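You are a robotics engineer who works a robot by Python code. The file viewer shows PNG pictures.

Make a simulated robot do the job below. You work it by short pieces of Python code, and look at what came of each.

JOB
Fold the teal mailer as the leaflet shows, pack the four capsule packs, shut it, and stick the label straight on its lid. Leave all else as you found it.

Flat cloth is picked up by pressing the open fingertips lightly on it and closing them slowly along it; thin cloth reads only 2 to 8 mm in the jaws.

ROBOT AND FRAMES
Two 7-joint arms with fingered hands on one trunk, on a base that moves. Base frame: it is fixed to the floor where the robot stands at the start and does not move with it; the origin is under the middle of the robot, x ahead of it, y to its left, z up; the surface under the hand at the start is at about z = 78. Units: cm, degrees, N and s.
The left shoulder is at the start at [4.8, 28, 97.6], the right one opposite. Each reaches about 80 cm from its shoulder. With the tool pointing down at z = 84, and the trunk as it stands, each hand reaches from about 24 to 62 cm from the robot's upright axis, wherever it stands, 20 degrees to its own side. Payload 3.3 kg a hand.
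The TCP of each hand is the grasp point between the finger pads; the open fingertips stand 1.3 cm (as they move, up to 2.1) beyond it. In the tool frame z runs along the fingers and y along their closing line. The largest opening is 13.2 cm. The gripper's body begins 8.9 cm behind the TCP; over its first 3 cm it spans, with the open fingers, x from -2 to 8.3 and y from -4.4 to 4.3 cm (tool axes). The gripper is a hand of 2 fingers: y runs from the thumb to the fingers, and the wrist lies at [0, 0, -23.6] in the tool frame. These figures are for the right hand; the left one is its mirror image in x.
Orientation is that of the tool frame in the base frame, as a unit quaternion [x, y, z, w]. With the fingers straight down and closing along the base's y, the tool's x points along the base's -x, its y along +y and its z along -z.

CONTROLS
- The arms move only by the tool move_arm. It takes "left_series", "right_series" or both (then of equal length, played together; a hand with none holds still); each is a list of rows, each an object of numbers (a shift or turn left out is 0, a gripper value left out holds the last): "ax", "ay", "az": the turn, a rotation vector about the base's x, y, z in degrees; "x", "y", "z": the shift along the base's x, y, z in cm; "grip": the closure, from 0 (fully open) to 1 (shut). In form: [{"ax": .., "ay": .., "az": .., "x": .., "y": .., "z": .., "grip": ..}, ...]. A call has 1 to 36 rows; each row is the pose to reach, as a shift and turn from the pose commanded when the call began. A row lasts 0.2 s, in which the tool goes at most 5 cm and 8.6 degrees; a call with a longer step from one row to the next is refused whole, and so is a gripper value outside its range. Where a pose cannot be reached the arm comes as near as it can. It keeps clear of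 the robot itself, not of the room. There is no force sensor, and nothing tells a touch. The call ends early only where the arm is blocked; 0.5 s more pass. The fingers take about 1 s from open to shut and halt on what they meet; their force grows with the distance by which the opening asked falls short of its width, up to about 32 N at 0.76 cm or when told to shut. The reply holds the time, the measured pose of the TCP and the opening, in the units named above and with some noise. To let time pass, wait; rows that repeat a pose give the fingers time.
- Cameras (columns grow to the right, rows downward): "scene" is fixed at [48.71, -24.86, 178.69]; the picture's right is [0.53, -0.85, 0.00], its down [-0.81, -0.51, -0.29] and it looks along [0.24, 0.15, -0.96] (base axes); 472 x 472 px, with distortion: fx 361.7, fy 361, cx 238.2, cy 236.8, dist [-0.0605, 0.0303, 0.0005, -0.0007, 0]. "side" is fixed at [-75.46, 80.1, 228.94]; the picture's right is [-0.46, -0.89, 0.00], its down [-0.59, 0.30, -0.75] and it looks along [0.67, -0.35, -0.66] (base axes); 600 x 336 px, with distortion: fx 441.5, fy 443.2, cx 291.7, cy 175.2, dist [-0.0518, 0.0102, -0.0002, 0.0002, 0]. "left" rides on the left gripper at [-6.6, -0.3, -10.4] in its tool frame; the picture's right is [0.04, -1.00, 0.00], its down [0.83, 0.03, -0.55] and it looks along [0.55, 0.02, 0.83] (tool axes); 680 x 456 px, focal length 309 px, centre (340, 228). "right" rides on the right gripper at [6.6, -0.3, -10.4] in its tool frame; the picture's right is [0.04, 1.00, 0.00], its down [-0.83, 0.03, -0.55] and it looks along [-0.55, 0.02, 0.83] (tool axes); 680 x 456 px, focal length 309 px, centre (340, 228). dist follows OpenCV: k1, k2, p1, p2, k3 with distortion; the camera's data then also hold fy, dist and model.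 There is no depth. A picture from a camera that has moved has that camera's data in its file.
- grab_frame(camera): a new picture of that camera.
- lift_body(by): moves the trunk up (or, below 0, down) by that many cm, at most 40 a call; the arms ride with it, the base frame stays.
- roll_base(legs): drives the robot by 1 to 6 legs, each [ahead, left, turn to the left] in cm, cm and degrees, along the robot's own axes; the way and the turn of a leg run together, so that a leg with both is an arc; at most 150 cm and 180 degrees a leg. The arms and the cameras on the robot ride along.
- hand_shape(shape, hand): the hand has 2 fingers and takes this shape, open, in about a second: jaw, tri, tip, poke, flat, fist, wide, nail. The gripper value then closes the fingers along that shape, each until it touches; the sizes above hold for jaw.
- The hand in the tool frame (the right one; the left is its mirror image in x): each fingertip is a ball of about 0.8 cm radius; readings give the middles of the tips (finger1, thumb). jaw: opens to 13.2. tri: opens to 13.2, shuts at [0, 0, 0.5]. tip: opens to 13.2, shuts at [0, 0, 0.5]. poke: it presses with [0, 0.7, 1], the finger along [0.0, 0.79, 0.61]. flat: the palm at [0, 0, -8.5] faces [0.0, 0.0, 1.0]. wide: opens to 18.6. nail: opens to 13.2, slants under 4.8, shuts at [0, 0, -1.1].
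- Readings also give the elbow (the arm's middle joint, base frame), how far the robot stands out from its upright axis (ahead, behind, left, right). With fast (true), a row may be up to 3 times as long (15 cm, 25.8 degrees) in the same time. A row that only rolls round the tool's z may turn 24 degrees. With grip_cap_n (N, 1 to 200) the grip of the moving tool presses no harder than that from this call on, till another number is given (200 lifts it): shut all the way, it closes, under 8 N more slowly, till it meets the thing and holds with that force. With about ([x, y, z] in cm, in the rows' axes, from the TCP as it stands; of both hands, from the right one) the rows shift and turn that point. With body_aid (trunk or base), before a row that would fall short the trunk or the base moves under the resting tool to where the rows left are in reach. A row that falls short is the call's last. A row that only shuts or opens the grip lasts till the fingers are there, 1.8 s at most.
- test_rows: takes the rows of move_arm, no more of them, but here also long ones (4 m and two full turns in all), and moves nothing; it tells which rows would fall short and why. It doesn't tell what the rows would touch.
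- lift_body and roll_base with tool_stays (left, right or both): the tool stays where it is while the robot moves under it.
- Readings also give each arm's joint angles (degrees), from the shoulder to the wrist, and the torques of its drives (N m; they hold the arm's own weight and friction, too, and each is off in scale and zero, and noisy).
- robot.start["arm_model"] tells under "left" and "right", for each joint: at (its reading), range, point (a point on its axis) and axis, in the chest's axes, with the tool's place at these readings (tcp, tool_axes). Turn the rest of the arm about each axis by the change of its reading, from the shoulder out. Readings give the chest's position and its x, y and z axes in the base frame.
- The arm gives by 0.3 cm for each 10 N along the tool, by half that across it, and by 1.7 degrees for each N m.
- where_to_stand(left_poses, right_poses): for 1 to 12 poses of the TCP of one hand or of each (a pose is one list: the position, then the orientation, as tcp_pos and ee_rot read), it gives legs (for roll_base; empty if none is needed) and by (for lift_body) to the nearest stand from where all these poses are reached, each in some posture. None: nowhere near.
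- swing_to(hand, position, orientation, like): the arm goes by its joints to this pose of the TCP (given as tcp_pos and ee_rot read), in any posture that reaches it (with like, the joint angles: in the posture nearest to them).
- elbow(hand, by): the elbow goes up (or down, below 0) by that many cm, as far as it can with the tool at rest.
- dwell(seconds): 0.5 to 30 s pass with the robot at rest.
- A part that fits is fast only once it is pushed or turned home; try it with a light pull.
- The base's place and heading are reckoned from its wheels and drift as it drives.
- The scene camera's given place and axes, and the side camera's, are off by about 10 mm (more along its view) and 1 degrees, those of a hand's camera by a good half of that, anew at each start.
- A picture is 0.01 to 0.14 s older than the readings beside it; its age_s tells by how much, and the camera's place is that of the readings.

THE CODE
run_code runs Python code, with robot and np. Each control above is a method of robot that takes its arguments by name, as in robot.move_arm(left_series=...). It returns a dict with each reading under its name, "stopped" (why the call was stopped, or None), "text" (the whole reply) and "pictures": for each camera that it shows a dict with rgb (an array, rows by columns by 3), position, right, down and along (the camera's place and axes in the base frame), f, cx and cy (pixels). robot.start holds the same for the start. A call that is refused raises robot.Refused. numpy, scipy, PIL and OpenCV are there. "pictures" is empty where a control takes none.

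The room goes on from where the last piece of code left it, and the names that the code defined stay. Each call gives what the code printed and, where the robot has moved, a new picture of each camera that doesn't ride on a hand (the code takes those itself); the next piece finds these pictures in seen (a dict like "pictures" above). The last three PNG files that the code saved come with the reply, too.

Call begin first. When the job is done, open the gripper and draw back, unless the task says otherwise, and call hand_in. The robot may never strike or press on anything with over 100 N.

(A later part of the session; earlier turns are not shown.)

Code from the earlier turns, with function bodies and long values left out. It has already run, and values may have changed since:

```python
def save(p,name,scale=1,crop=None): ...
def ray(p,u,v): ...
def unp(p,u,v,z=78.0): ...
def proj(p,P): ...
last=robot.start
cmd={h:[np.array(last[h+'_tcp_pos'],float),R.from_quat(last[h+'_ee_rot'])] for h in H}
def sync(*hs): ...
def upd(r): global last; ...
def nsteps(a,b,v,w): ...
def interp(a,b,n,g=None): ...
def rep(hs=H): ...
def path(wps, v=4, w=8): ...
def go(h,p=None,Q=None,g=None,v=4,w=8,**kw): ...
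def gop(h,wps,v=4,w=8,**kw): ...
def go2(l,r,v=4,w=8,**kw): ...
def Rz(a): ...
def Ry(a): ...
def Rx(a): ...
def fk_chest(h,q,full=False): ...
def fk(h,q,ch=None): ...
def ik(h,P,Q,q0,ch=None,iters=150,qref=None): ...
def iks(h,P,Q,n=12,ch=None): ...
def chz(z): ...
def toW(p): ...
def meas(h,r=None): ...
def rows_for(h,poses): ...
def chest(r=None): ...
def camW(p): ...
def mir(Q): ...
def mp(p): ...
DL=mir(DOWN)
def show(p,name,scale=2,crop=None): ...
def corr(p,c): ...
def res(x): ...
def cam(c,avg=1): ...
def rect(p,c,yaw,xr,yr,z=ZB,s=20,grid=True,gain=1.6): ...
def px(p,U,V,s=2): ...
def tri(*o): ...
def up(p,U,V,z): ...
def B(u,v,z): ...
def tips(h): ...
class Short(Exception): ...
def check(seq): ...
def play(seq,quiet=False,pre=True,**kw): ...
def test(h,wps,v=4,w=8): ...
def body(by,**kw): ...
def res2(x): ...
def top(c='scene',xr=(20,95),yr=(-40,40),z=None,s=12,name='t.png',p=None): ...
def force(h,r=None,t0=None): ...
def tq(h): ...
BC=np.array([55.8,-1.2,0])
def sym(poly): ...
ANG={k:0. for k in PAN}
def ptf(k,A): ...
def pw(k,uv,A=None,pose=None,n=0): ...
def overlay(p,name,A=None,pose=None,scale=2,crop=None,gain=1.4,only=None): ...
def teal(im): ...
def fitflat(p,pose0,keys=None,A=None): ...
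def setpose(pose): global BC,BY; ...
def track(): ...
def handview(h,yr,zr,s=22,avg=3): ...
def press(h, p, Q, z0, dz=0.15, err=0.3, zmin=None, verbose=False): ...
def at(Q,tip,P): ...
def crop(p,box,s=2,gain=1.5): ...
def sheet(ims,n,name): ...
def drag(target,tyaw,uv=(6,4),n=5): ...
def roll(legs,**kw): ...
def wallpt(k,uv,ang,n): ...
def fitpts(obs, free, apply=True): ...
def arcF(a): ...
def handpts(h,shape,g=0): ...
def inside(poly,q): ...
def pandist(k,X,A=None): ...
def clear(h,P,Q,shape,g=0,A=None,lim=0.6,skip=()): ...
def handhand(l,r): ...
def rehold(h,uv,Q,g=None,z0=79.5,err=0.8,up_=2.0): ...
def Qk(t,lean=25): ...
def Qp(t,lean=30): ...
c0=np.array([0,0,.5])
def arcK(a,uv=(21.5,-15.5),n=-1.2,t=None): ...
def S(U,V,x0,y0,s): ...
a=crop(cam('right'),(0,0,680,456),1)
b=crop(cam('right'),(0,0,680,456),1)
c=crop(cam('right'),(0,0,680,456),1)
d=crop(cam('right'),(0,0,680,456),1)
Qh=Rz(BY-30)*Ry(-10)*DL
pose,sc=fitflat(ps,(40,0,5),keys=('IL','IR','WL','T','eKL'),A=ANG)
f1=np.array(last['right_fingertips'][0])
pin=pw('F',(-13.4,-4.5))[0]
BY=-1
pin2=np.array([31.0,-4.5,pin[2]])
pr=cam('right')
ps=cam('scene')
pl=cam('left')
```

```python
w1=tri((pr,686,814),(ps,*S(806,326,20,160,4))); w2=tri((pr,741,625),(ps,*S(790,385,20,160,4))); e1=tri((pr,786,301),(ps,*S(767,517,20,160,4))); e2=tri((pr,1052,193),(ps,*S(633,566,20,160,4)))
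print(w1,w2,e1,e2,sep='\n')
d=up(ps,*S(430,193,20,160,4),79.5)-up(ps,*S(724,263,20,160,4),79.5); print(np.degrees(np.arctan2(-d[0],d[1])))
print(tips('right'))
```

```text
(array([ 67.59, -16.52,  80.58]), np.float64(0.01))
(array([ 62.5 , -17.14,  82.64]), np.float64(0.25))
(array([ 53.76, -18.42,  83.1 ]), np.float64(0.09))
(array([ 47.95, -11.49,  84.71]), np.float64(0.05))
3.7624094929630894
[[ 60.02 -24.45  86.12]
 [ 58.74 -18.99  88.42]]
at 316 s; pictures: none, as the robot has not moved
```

```python
BY=3.5; ANG['F']=91
Qn=Qk(28,32)
wp=[(at(Qn,f1,(61.9,-22,83)),Qn),(at(Qn,f1,(61.9,-20,81.2)),Qn),(at(Qn,f1,(61.8,-15.2,80.9)),Qn)]
gop('right',wp[:2],v=1.5); a=crop(cam('right'),(0,0,680,456),1)
gop('right',wp[2:],v=.8); b=crop(cam('right'),(0,0,680,456),1)
BY=1
go2([(at(Qp(12),c0,pin2+[1.3,0,5]),Qp(12))],[(at(Qn,f1,(61.6,-15.2,80.0)),Qn)],v=.8)
c=crop(cam('right'),(0,0,680,456),1)
BY=3
go('left',at(Qp(3),c0,pin2+[0.2,0,0.2]),Qp(3),v=.8)
d=crop(cam('right'),(0,0,680,456),1)
sheet([a,b,c,d],2,'a.png'); print(tips('right'))
```

```text
right at [ 61.15 -16.89  82.12] err [-0.24  0.02  0.31] rot err 0.1 open 4.73 j [80, 20, -119, 46, -16, 27, -144]
right at [ 61.26 -12.07  81.62] err [-0.03  0.04  0.11] rot err 0.1 open 4.73 j [79, 14, -118, 44, -17, 23, -142]
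left at [32.26 -3.98 89.02] err [-0.13  0.27 -0.08] rot err 0.4 open 0.01 j [90, 10, -104, 97, -45, 10, 2]
right at [ 61.11 -12.14  80.63] err [ 0.02 -0.04  0.02] rot err 0.2 open 4.74 j [78, 14, -118, 42, -16, 24, -142]
left at [30.99 -4.18 84.34] err [-0.22  0.07  0.03] rot err 0.2 open 0.01 j [85, 10, -108, 104, -42, -10, 2]
[[ 61.64 -15.39  79.94]
 [ 59.78 -10.2   82.8 ]]
at 323 s; pictures: scene, side, a.png
```

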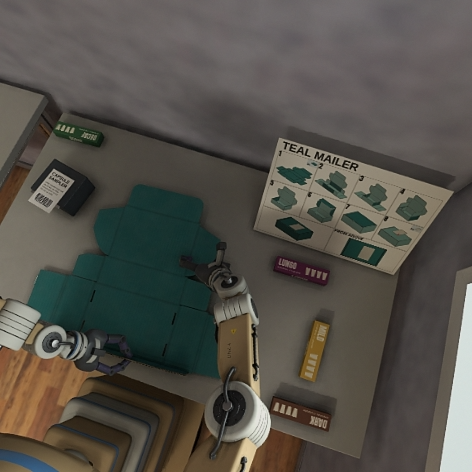

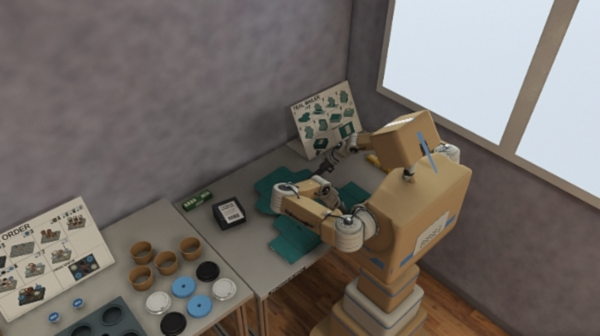

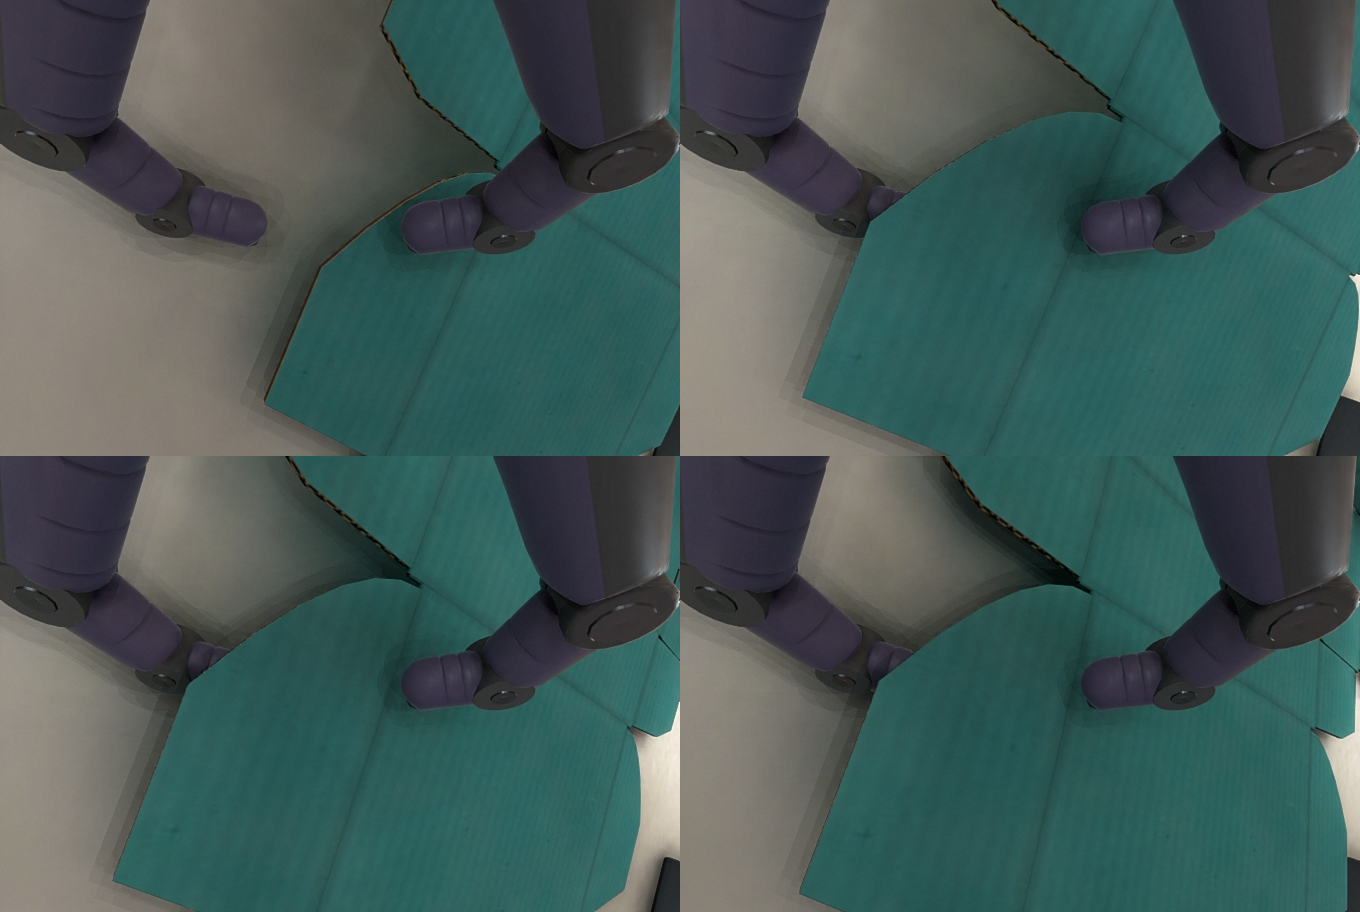

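```python
go('right',cmd['right'][0]+[0.6,0.5,0],v=.4,quiet=True)
a=crop(cam('right'),(0,0,680,456),1)
go('left',g=0.85,quiet=True); go('left',g=0.6,quiet=True)
b=crop(cam('right'),(0,0,680,456),1)
go('left',cmd['left'][0]+[0,3,7],quiet=True)
setpose((39,0,4)); Qh=Rz(BY-30)*Ry(-10)*DL
go('left',B(0,3,91),Qh,g=0.45)
pl=cam('left'); ps=cam('scene'); pose,sc=fitflat(ps,(39,0,4),keys=('IL','IR','WL','T','eKL'),A=ANG); print(pose,sc); setpose(pose)
overlay(pl,'l.png'); sheet([a,b],2,'a.png')
```

```text
left at [38.76  3.08 90.97] err [-0.03  0.09 -0.03] rot err 0.2 open 7.18 j [102, -1, -104, 94, -71, 0, 70]
[39.64  0.47  5.45] 0.45581041252138066
at 330 s; pictures: scene, side, l.png, a.png
```

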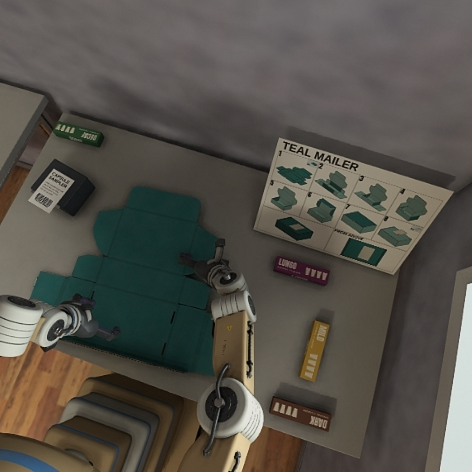

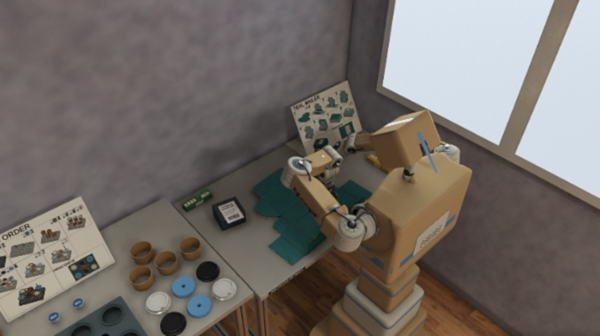

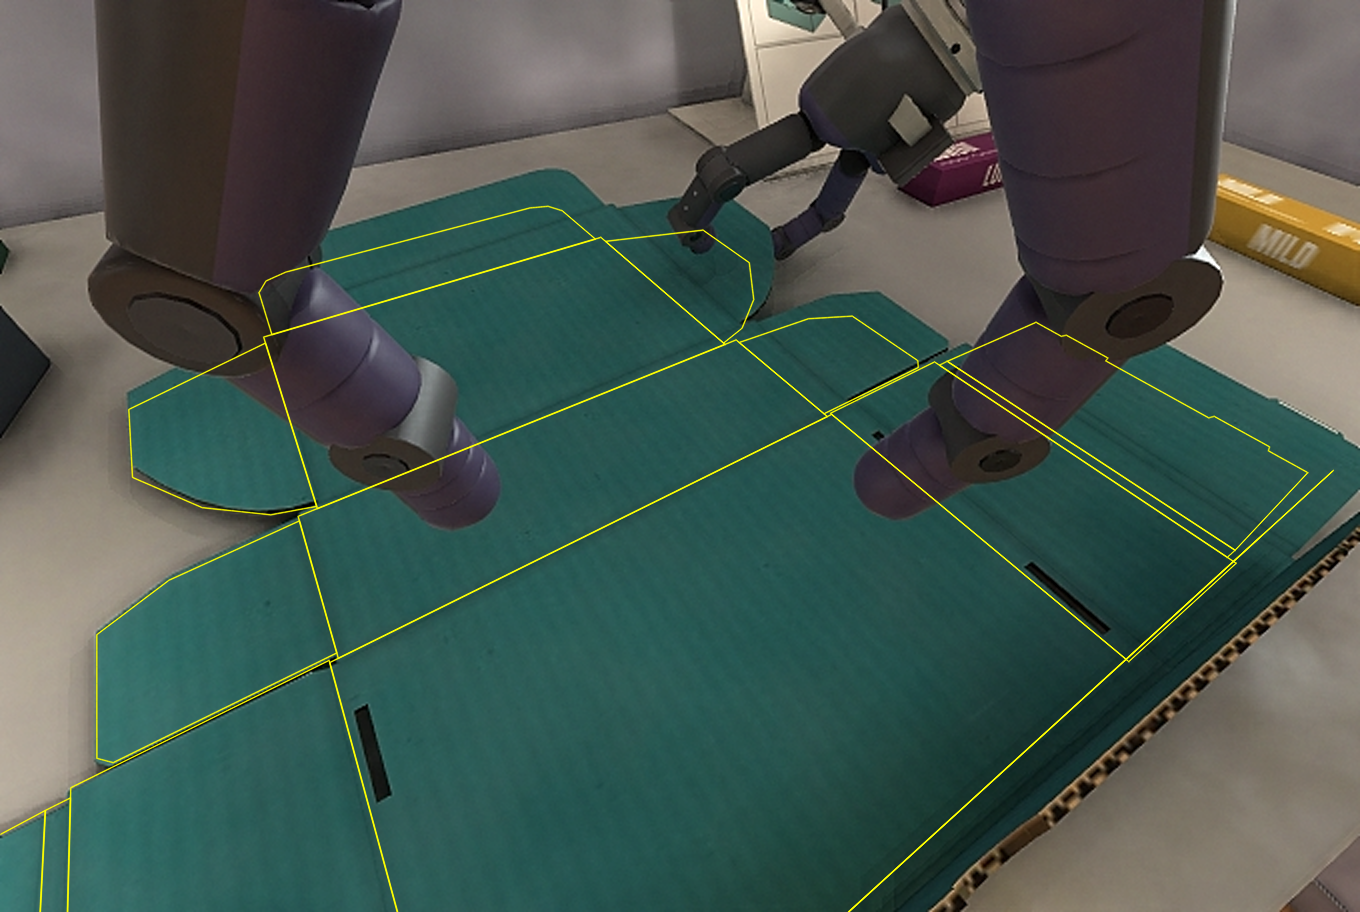

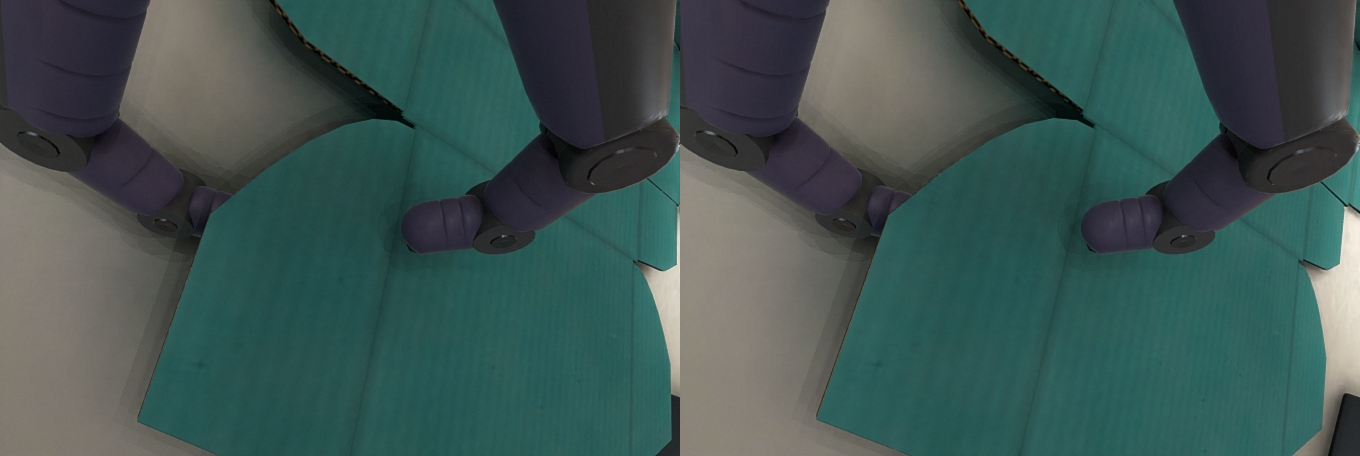

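```python
Qh=Rz(BY-32)*Ry(-10)*DL
go('left',B(0.3,2,83),Qh,v=2,quiet=True)
go('left',B(0.3,2,80),Qh,v=.7,quiet=True)
press('left',B(0.3,2,0),Qh,79.7,dz=.25,err=0.8)
pl=cam('left'); ps=cam('scene'); pose,sc=fitflat(ps,(39.3,0,4.5),keys=('IL','IR'),A=ANG); print(pose,sc); setpose(pose)
overlay(pl,'l.png',A=dict(ANG,K=7)); overlay(cam('right'),'r.png',A=dict(ANG,K=7)); print(Rz(-BY).apply(tips('right')-BC))
```

```text
left pressed: cmd z 78.95 lag 0.85 tips [37.85 -1.33 79.33 41.82  6.59 79.33]
[38.35  5.11  3.85] 0.2530568556334214
[[ 22.42 -21.28  79.91]
 [ 20.89 -16.08  82.87]]
at 335 s; pictures: scene, side, l.png, r.png
```

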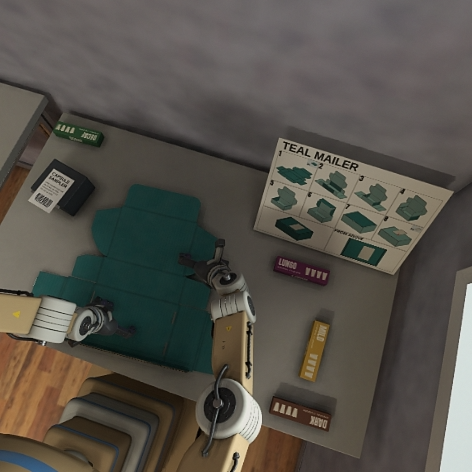

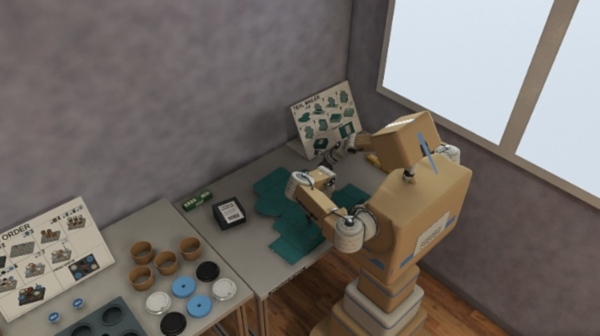

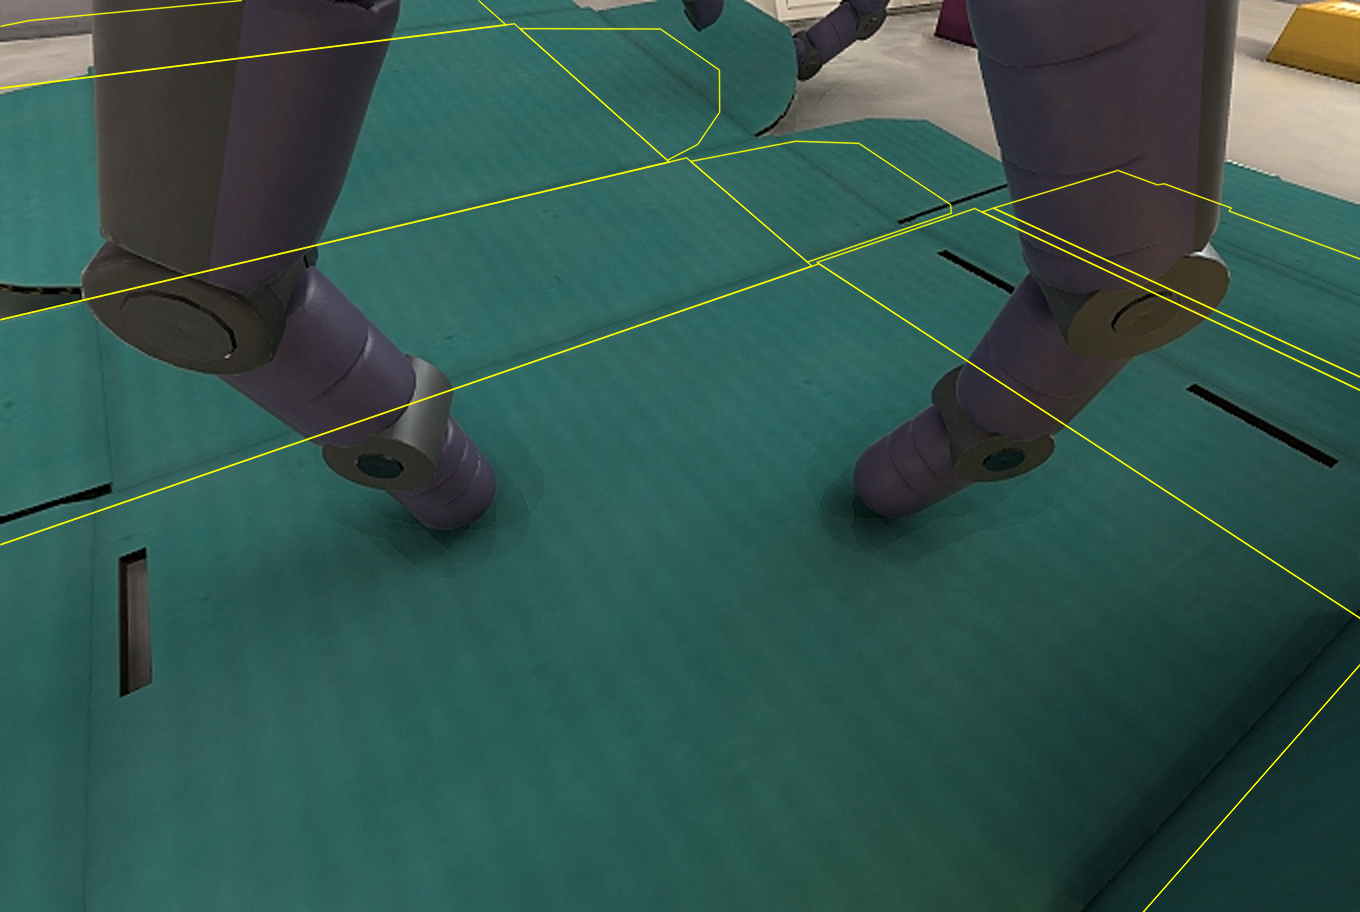

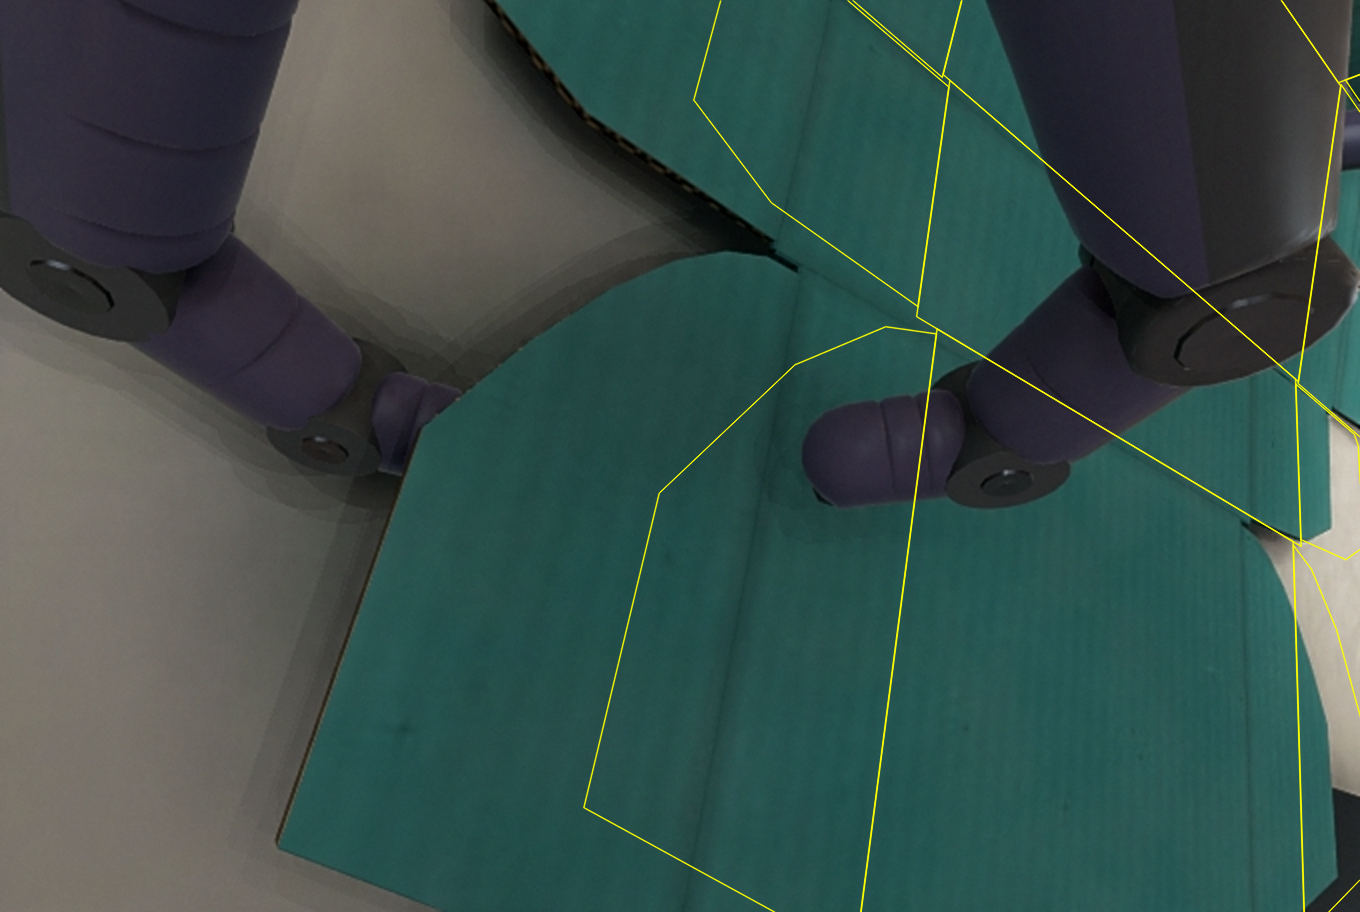

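```python
pr=cam('right'); setpose((39.3,0,4.5)); ANG.update(K=5,lid=2,WR=8)
fitpts([(pl,'base',(4.2,11.67),135,620),(pl,'base',(-4.2,-11.67),1262,425),(pl,'base',(5.85,-11.67),942,252),(pl,'base',(7.9,12.1),110,487),(pr,'WR',(28,-18.05),281,845),(pr,'WR',(22.4,-18.05),422,430),(pr,'lid',(15.9,-11.2),798,268),(pr,'lid',(15.9,11.2),1243,522)],['x','y','a','K','lid','WR'])
print(Rz(-BY).apply(tips('right')-BC))
```

```text
{'x': 38.99, 'y': 0.53, 'a': 4.02, 'K': 6.9, 'lid': -1.59, 'WR': 10.74} res [-2.5  1.   2.3 -1.1  0.8 -1.3 -1.5 -5.   0.5  0.5 -1.1  0.4 -2.  -1.7  0.6 -0.6]
[[ 22.04 -16.73  79.91]
 [ 20.52 -11.53  82.87]]
at 335 s; pictures: none, as the robot has not moved
```

```python
def arcK(phi,r=14.1,v=-15.4,lean=32):
    t=28+0.3*(phi-7); Q=Qk(t,lean); a=np.radians(phi)
    return (at(Q,f1,B(7.9+r*np.cos(a),v,78.2+r*np.sin(a))),Q)
test('right',[arcK(12,v=-16.2)]+[arcK(a) for a in range(20,111,8)])
for a in (50,80,100): print(clear('right',*arcK(a),'nail',0,dict(ANG,K=a-10,lid=15,WR=25),lim=.5),clear('left',*meas('left'),'jaw',.45,dict(ANG,K=a-10,lid=15,WR=25),lim=2,skip=('base','table')))
ims=[]
gop('right',[arcK(12,v=-16.3),arcK(18,v=-15.8),arcK(25)],v=.6); ims.append(crop(cam('right'),(0,0,680,456),1)); ims.append(crop(cam('left'),(0,0,680,456),1))
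gop('right',[arcK(a) for a in (32,40,48,56)],v=.8); ims.append(crop(cam('right'),(0,0,680,456),1)); ims.append(crop(cam('left'),(0,0,680,456),1))
sheet(ims,2,'a.png')
```

```text
right False right hand would fall short: row 13 (row 13: joint 3, 7 at its end (1 is at the shoulder); short by 1.0 cm and 2.0 degrees; another posture of the arm reaches the last pose; with body_aid the robot looks for a place from which the rows are in reach)
{'WR:f1dist': 0.5, 'WR:f1distTIP': -0.3} {'F:cam': 1.9}
{'WR:f1dist': 0.5, 'WR:f1distTIP': -0.2} {'F:cam': 1.9}
{'WR:f1dist': 0.5, 'WR:f1distTIP': -0.2} {'F:cam': 1.9, 'lid:wrist2': 1.8, 'T:wrist2': 0.7}
right at [ 60.06 -10.27  84.81] err [-0.04  0.03  0.08] rot err 0.2 open 4.68 j [84, 21, -116, 62, -15, 10, -142]
right at [ 55.11 -10.7   90.45] err [-0.02 -0.06  0.06] rot err 0.3 open 4.27 j [89, 35, -116, 93, -11, -11, -146]
at 341 s; pictures: scene, side, a.png
```

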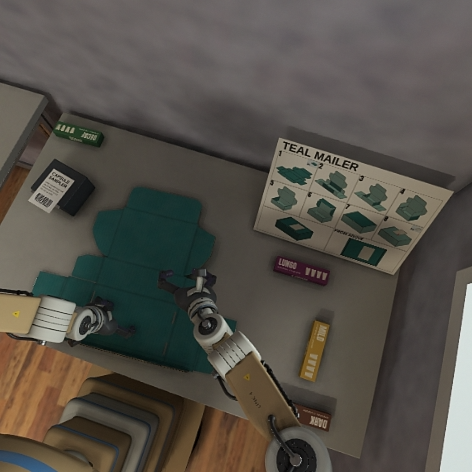

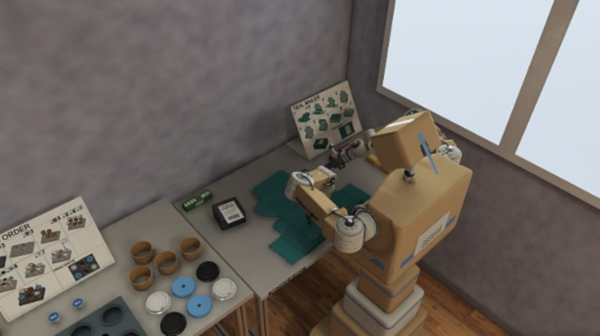

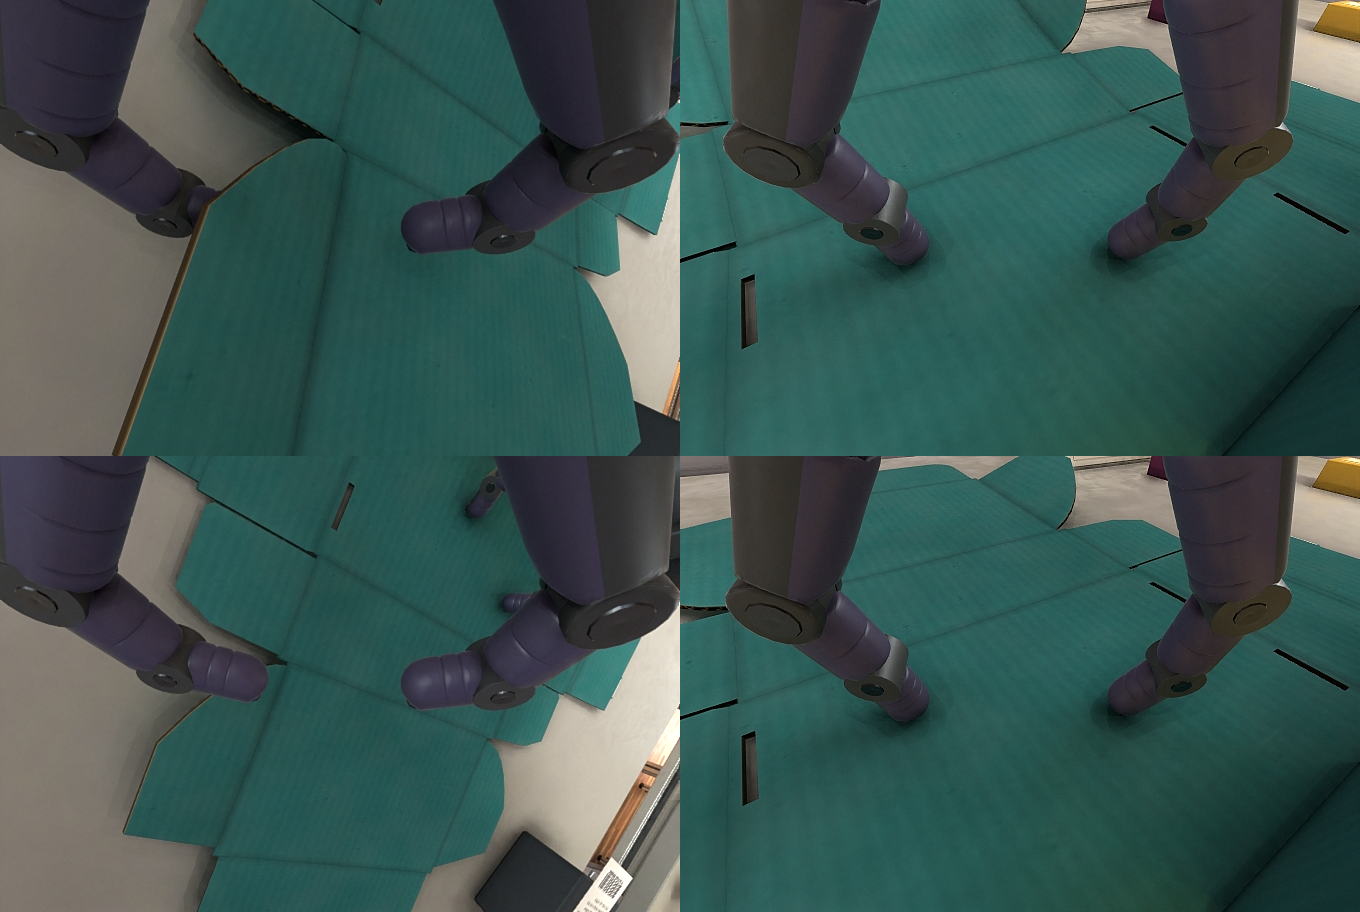

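```python
go('right',(56,-20,88),Qk(28,20),quiet=True)
upd(robot.hand_shape(shape='jaw',hand='right'))
pr=cam('right'); pl=cam('left'); ANG.update(K=0,lid=0,WR=25)
overlay(pr,'r.png'); overlay(pl,'l.png',scale=1.5)
```

```text
at 343 s; pictures: scene, side, r.png, l.png
```

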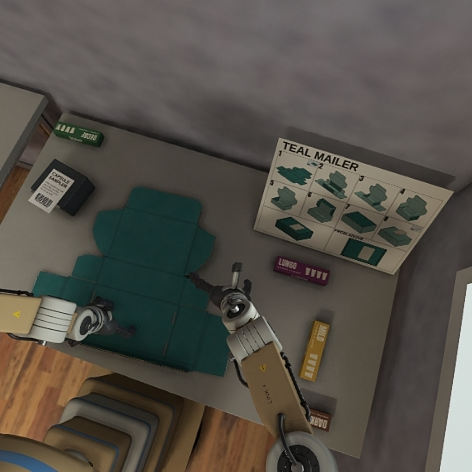

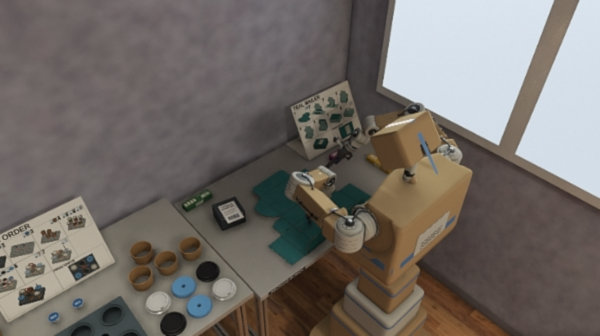

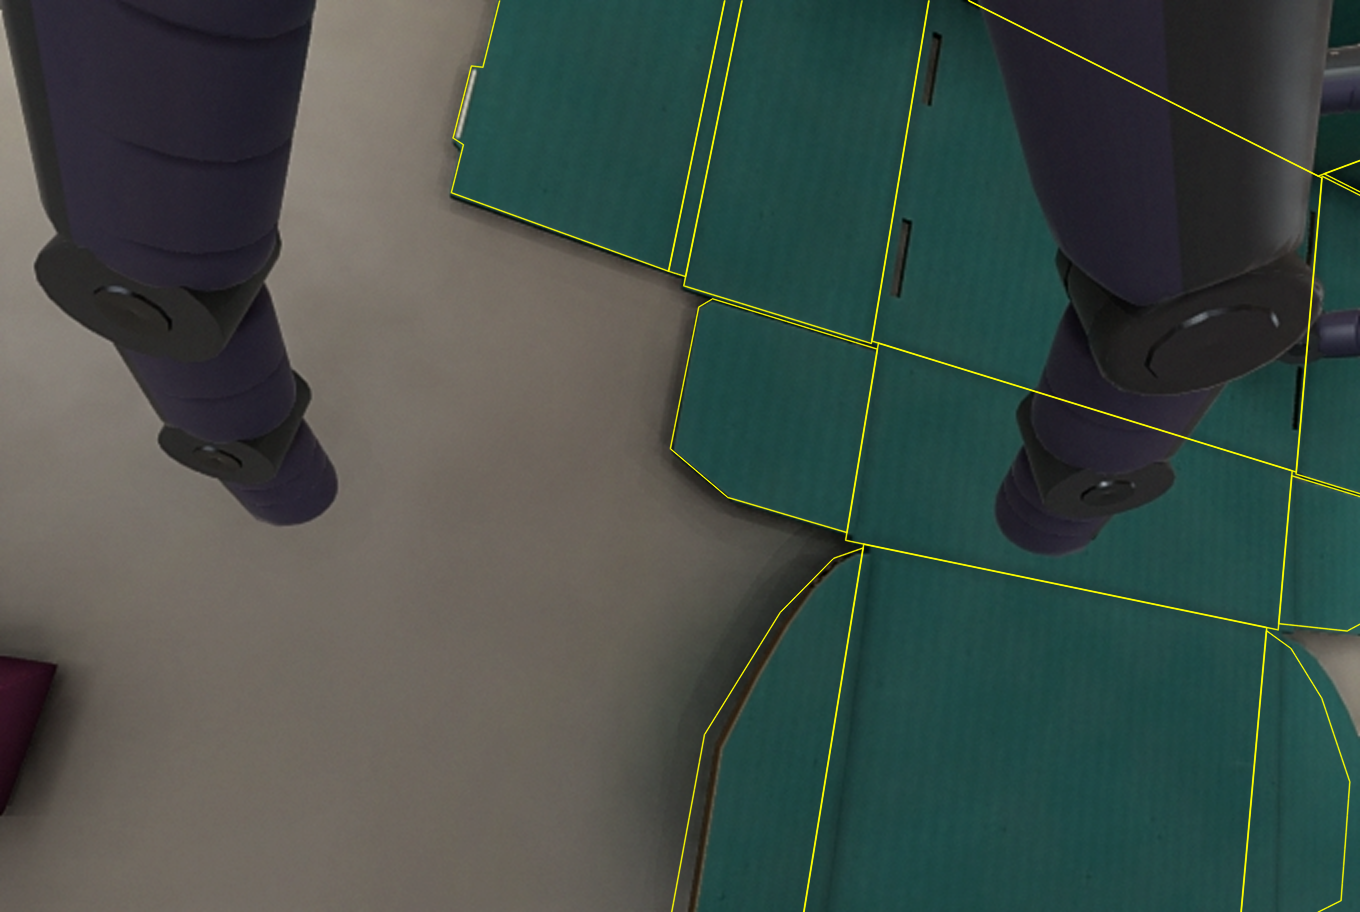

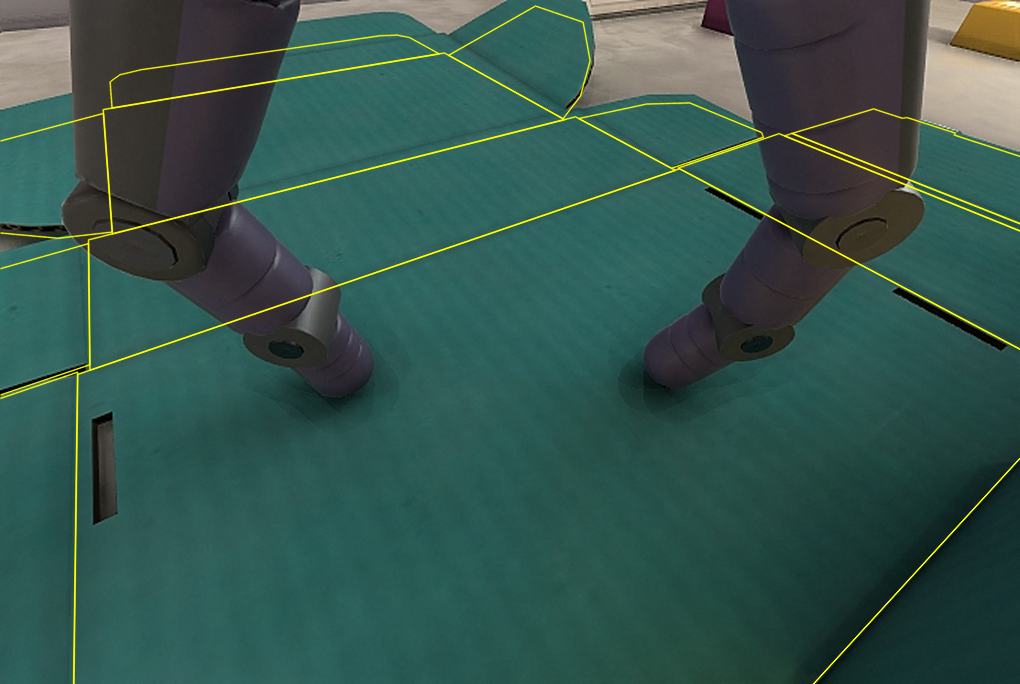

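```python
fitpts([(pr,'WR',(22.4,-18.05),720,748),(pr,'lid',(15.9,-11.2),867,549),(pr,'lid',(15.9,11.2),1290,636),(pl,'lid',(31.1,-11.2),447,33,1.5),(pl,'WR',(22.4,-18.05),585,3,1.5)],['K','lid','WR'])
Qw=Qk(25,20)
A1=dict(ANG,WR=72); pc=pw('WR',(21.8,-15.4),A1)[0]; print(pc,pw('WR',(22.4,-18.05)))
P0=at(Qw,c0,pc+[0,-1.0,-1.1])
print(clear('right',P0,Qw,'jaw',0,lim=1),clear('right',at(Qw,c0,pc),Qw,'jaw',1,A1,lim=1))
gop('right',[(P0+[0,-1,6],Qw),(P0,Qw)],v=2)
a=crop(cam('right'),(0,0,680,456),1)
go('right',P0+[0,.5,0],g=0.4,quiet=True); go('right',g=0.5,quiet=True)
b=crop(cam('right'),(0,0,680,456),1)
go('right',at(Qw,c0,pc),g=0.7,v=.5,quiet=True)
c=crop(cam('right'),(0,0,680,456),1)
go('right',g=1.0,grip_cap_n=30)
d=crop(cam('right'),(0,0,680,456),1)
sheet([a,b,c,d],2,'a.png')
```

```text
{'K': 6.08, 'lid': -4.49, 'WR': 26.13} res [-0.1  1.3 -4.5  0.1  1.1  1.2  2.5 -0.7 -0.6  0.8]
[ 61.46 -10.42  83.17] [[ 62.42 -15.21  82.21]]
{'table:f1distTIP': 0.9} {'WR:thmid': 0.5, 'WR:thdist': 0.2, 'WR:thdistTIP': -0.4, 'WR:f1dist': 0.5, 'WR:f1distTIP': -0.3}
right at [ 61.4  -11.79  82.55] err [ 0.13 -0.18  0.05] rot err 0.2 open 13.07 j [85, 9, -120, 45, -30, 15, -137]
right at [ 61.3  -10.89  83.76] err [ 0.03 -0.29  0.16] rot err 0.2 open 0.99 j [86, 8, -119, 47, -31, 14, -136]
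at 352 s; pictures: scene, side, a.png
```

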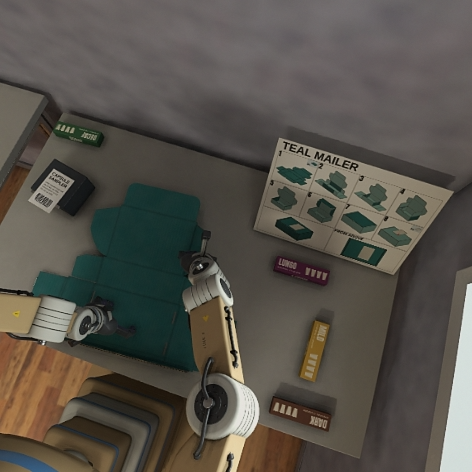

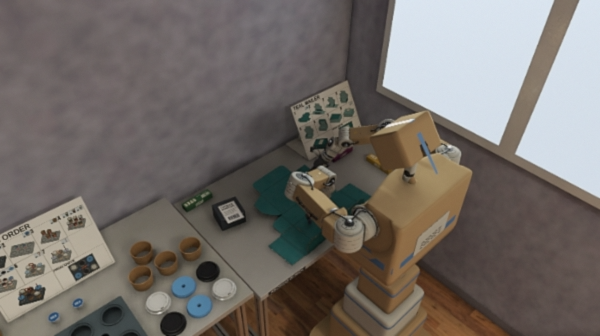

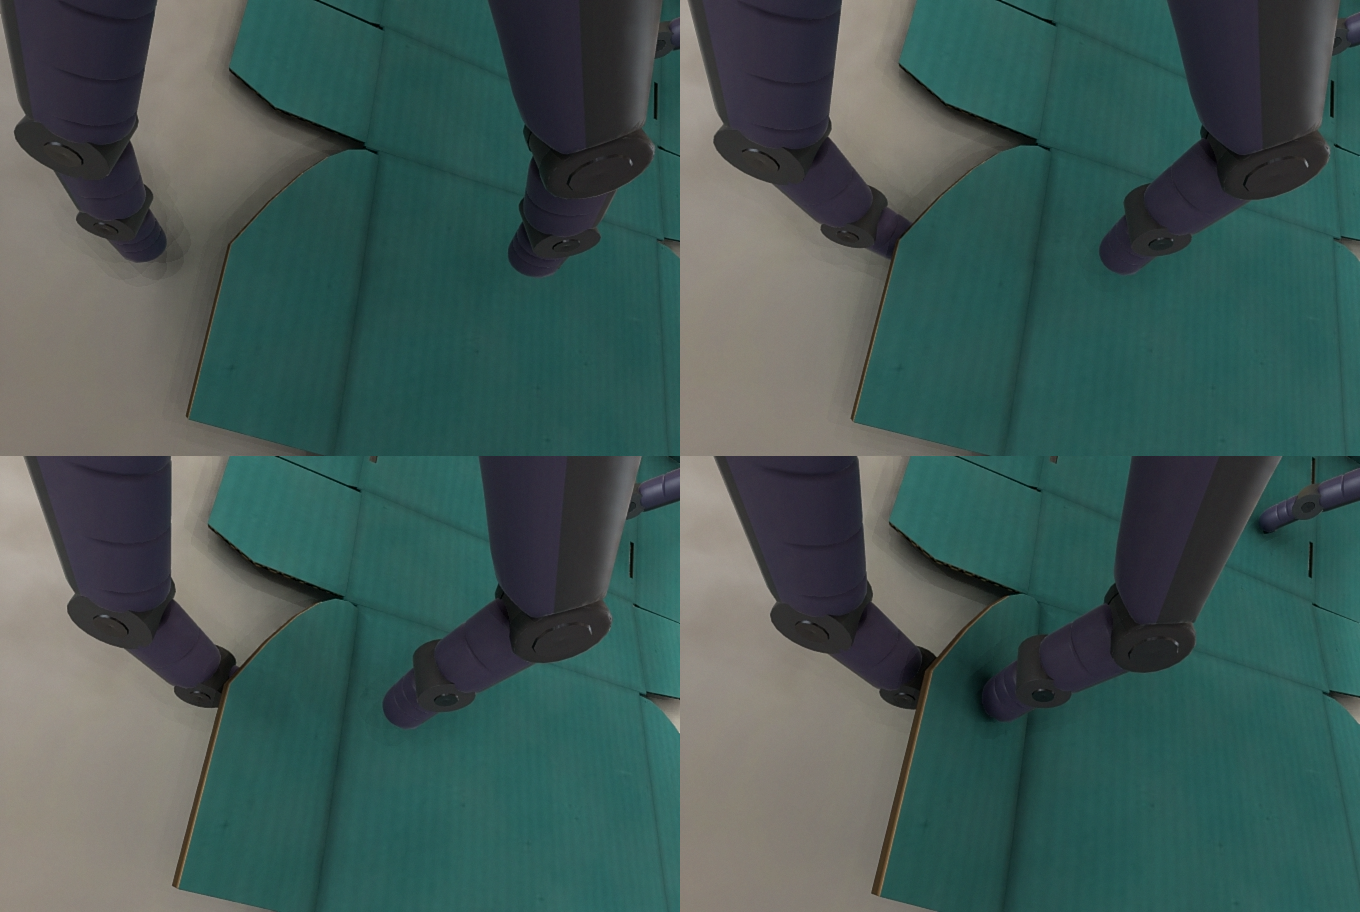

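```python
print(last['right_fingertips']); cm=np.mean(last['right_fingertips'],0)
L=Rz(-BY).apply(tips('right').mean(0)-BC); print(L); rK=np.hypot(L[0]-7.9,L[2]-78.2); ph0=np.degrees(np.arctan2(L[2]-78.2,L[0]-7.9)); vK=L[1]; print(rK,ph0)
def arcK(phi,lean=20,dv=0):
    t=25+0.4*(phi-ph0); Q=Qk(t,lean); a=np.radians(phi); r=rK-0.2*min(1,(phi-ph0)/30)
    return (at(Q,cm,B(7.9+r*np.cos(a),vK+dv,78.2+r*np.sin(a))),Q)
test('right',[arcK(a) for a in np.arange(ph0,121,8)])
ims=[]
gop('right',[arcK(ph0+a) for a in (5,10,17)],v=.6); ims.append(crop(cam('right'),(0,0,680,456),1)); ims.append(crop(cam('left'),(0,0,680,456),1)); print(last['right_fingertips'])
gop('right',[arcK(ph0+a) for a in (23,29,35)],v=.6); ims.append(crop(cam('right'),(0,0,680,456),1)); ims.append(crop(cam('left'),(0,0,680,456),1)); print(last['right_fingertips'])
sheet(ims,2,'a.png')
```

```text
[[0.02, 1.79, 0.37], [-0.06, 0.26, 0.06]]
[ 21.67 -13.85  83.25]
14.66761201822213 20.131422447055996
right False right hand would fall short: row 12, 13 (row 12: joint 7 at its end (1 is at the shoulder); short by 1.6 cm and 3.0 degrees; another posture of the arm reaches the last pose; with body_aid the robot looks for a place from which the rows are in reach)
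right at [ 59.02 -11.18  87.53] err [-0.06 -0.14  0.06] rot err 0.1 open 0.58 j [92, 20, -116, 74, -30, -4, -133]
[[0.11, 1.74, 0.4], [0.01, 0.28, 0.14]]
right at [ 55.63 -11.29  90.54] err [-0.07  0.    0.03] rot err 0.4 open 0.59 j [95, 28, -116, 95, -27, -20, -132]
[[0.11, 1.74, 0.4], [-0.01, 0.5, 0.06]]
at 357 s; pictures: scene, side, a.png
```

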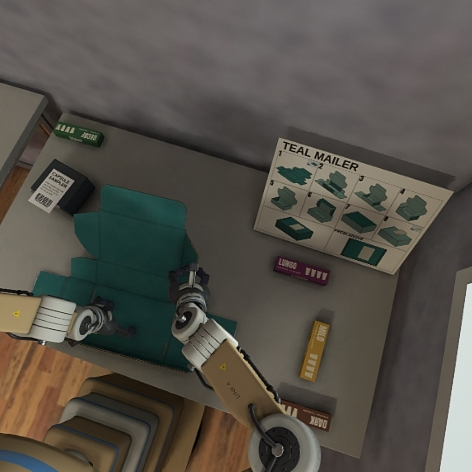

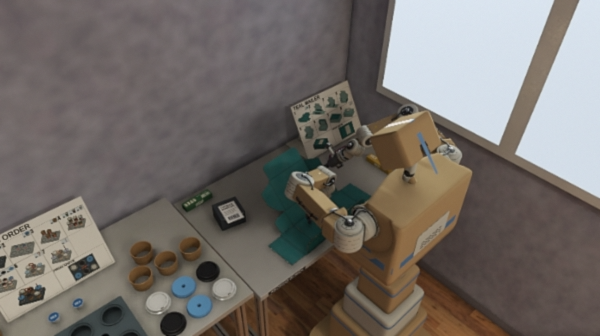

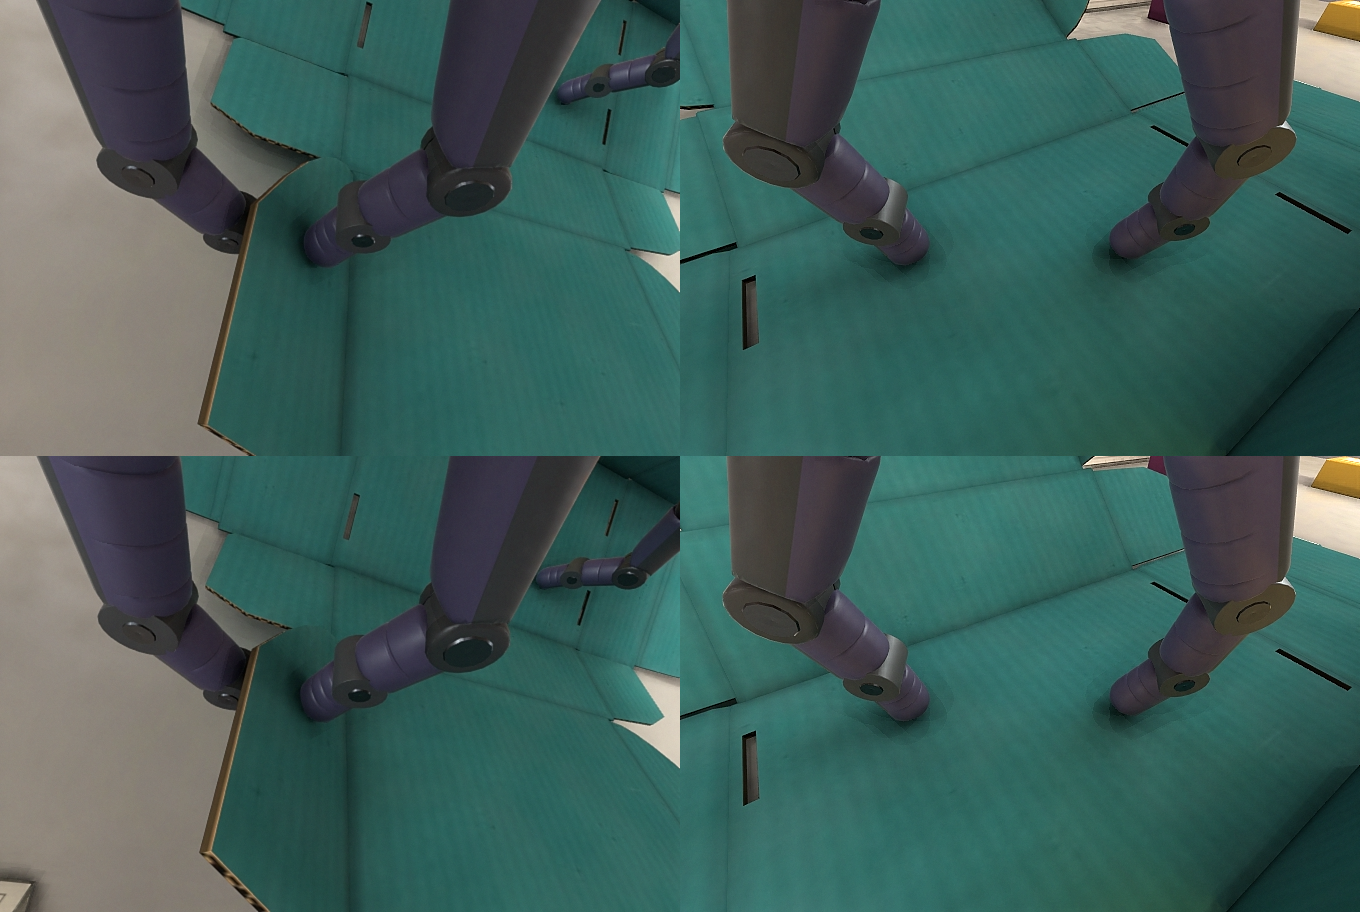

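```python
ANG.update(K=32,lid=18,WR=55)
pr=cam('right'); pl=cam('left'); ps=cam('scene')
overlay(pr,'r.png'); overlay(ps,'s.png',scale=4,crop=(0,140,300,410))
```

```text
at 357 s; pictures: r.png, s.png
```

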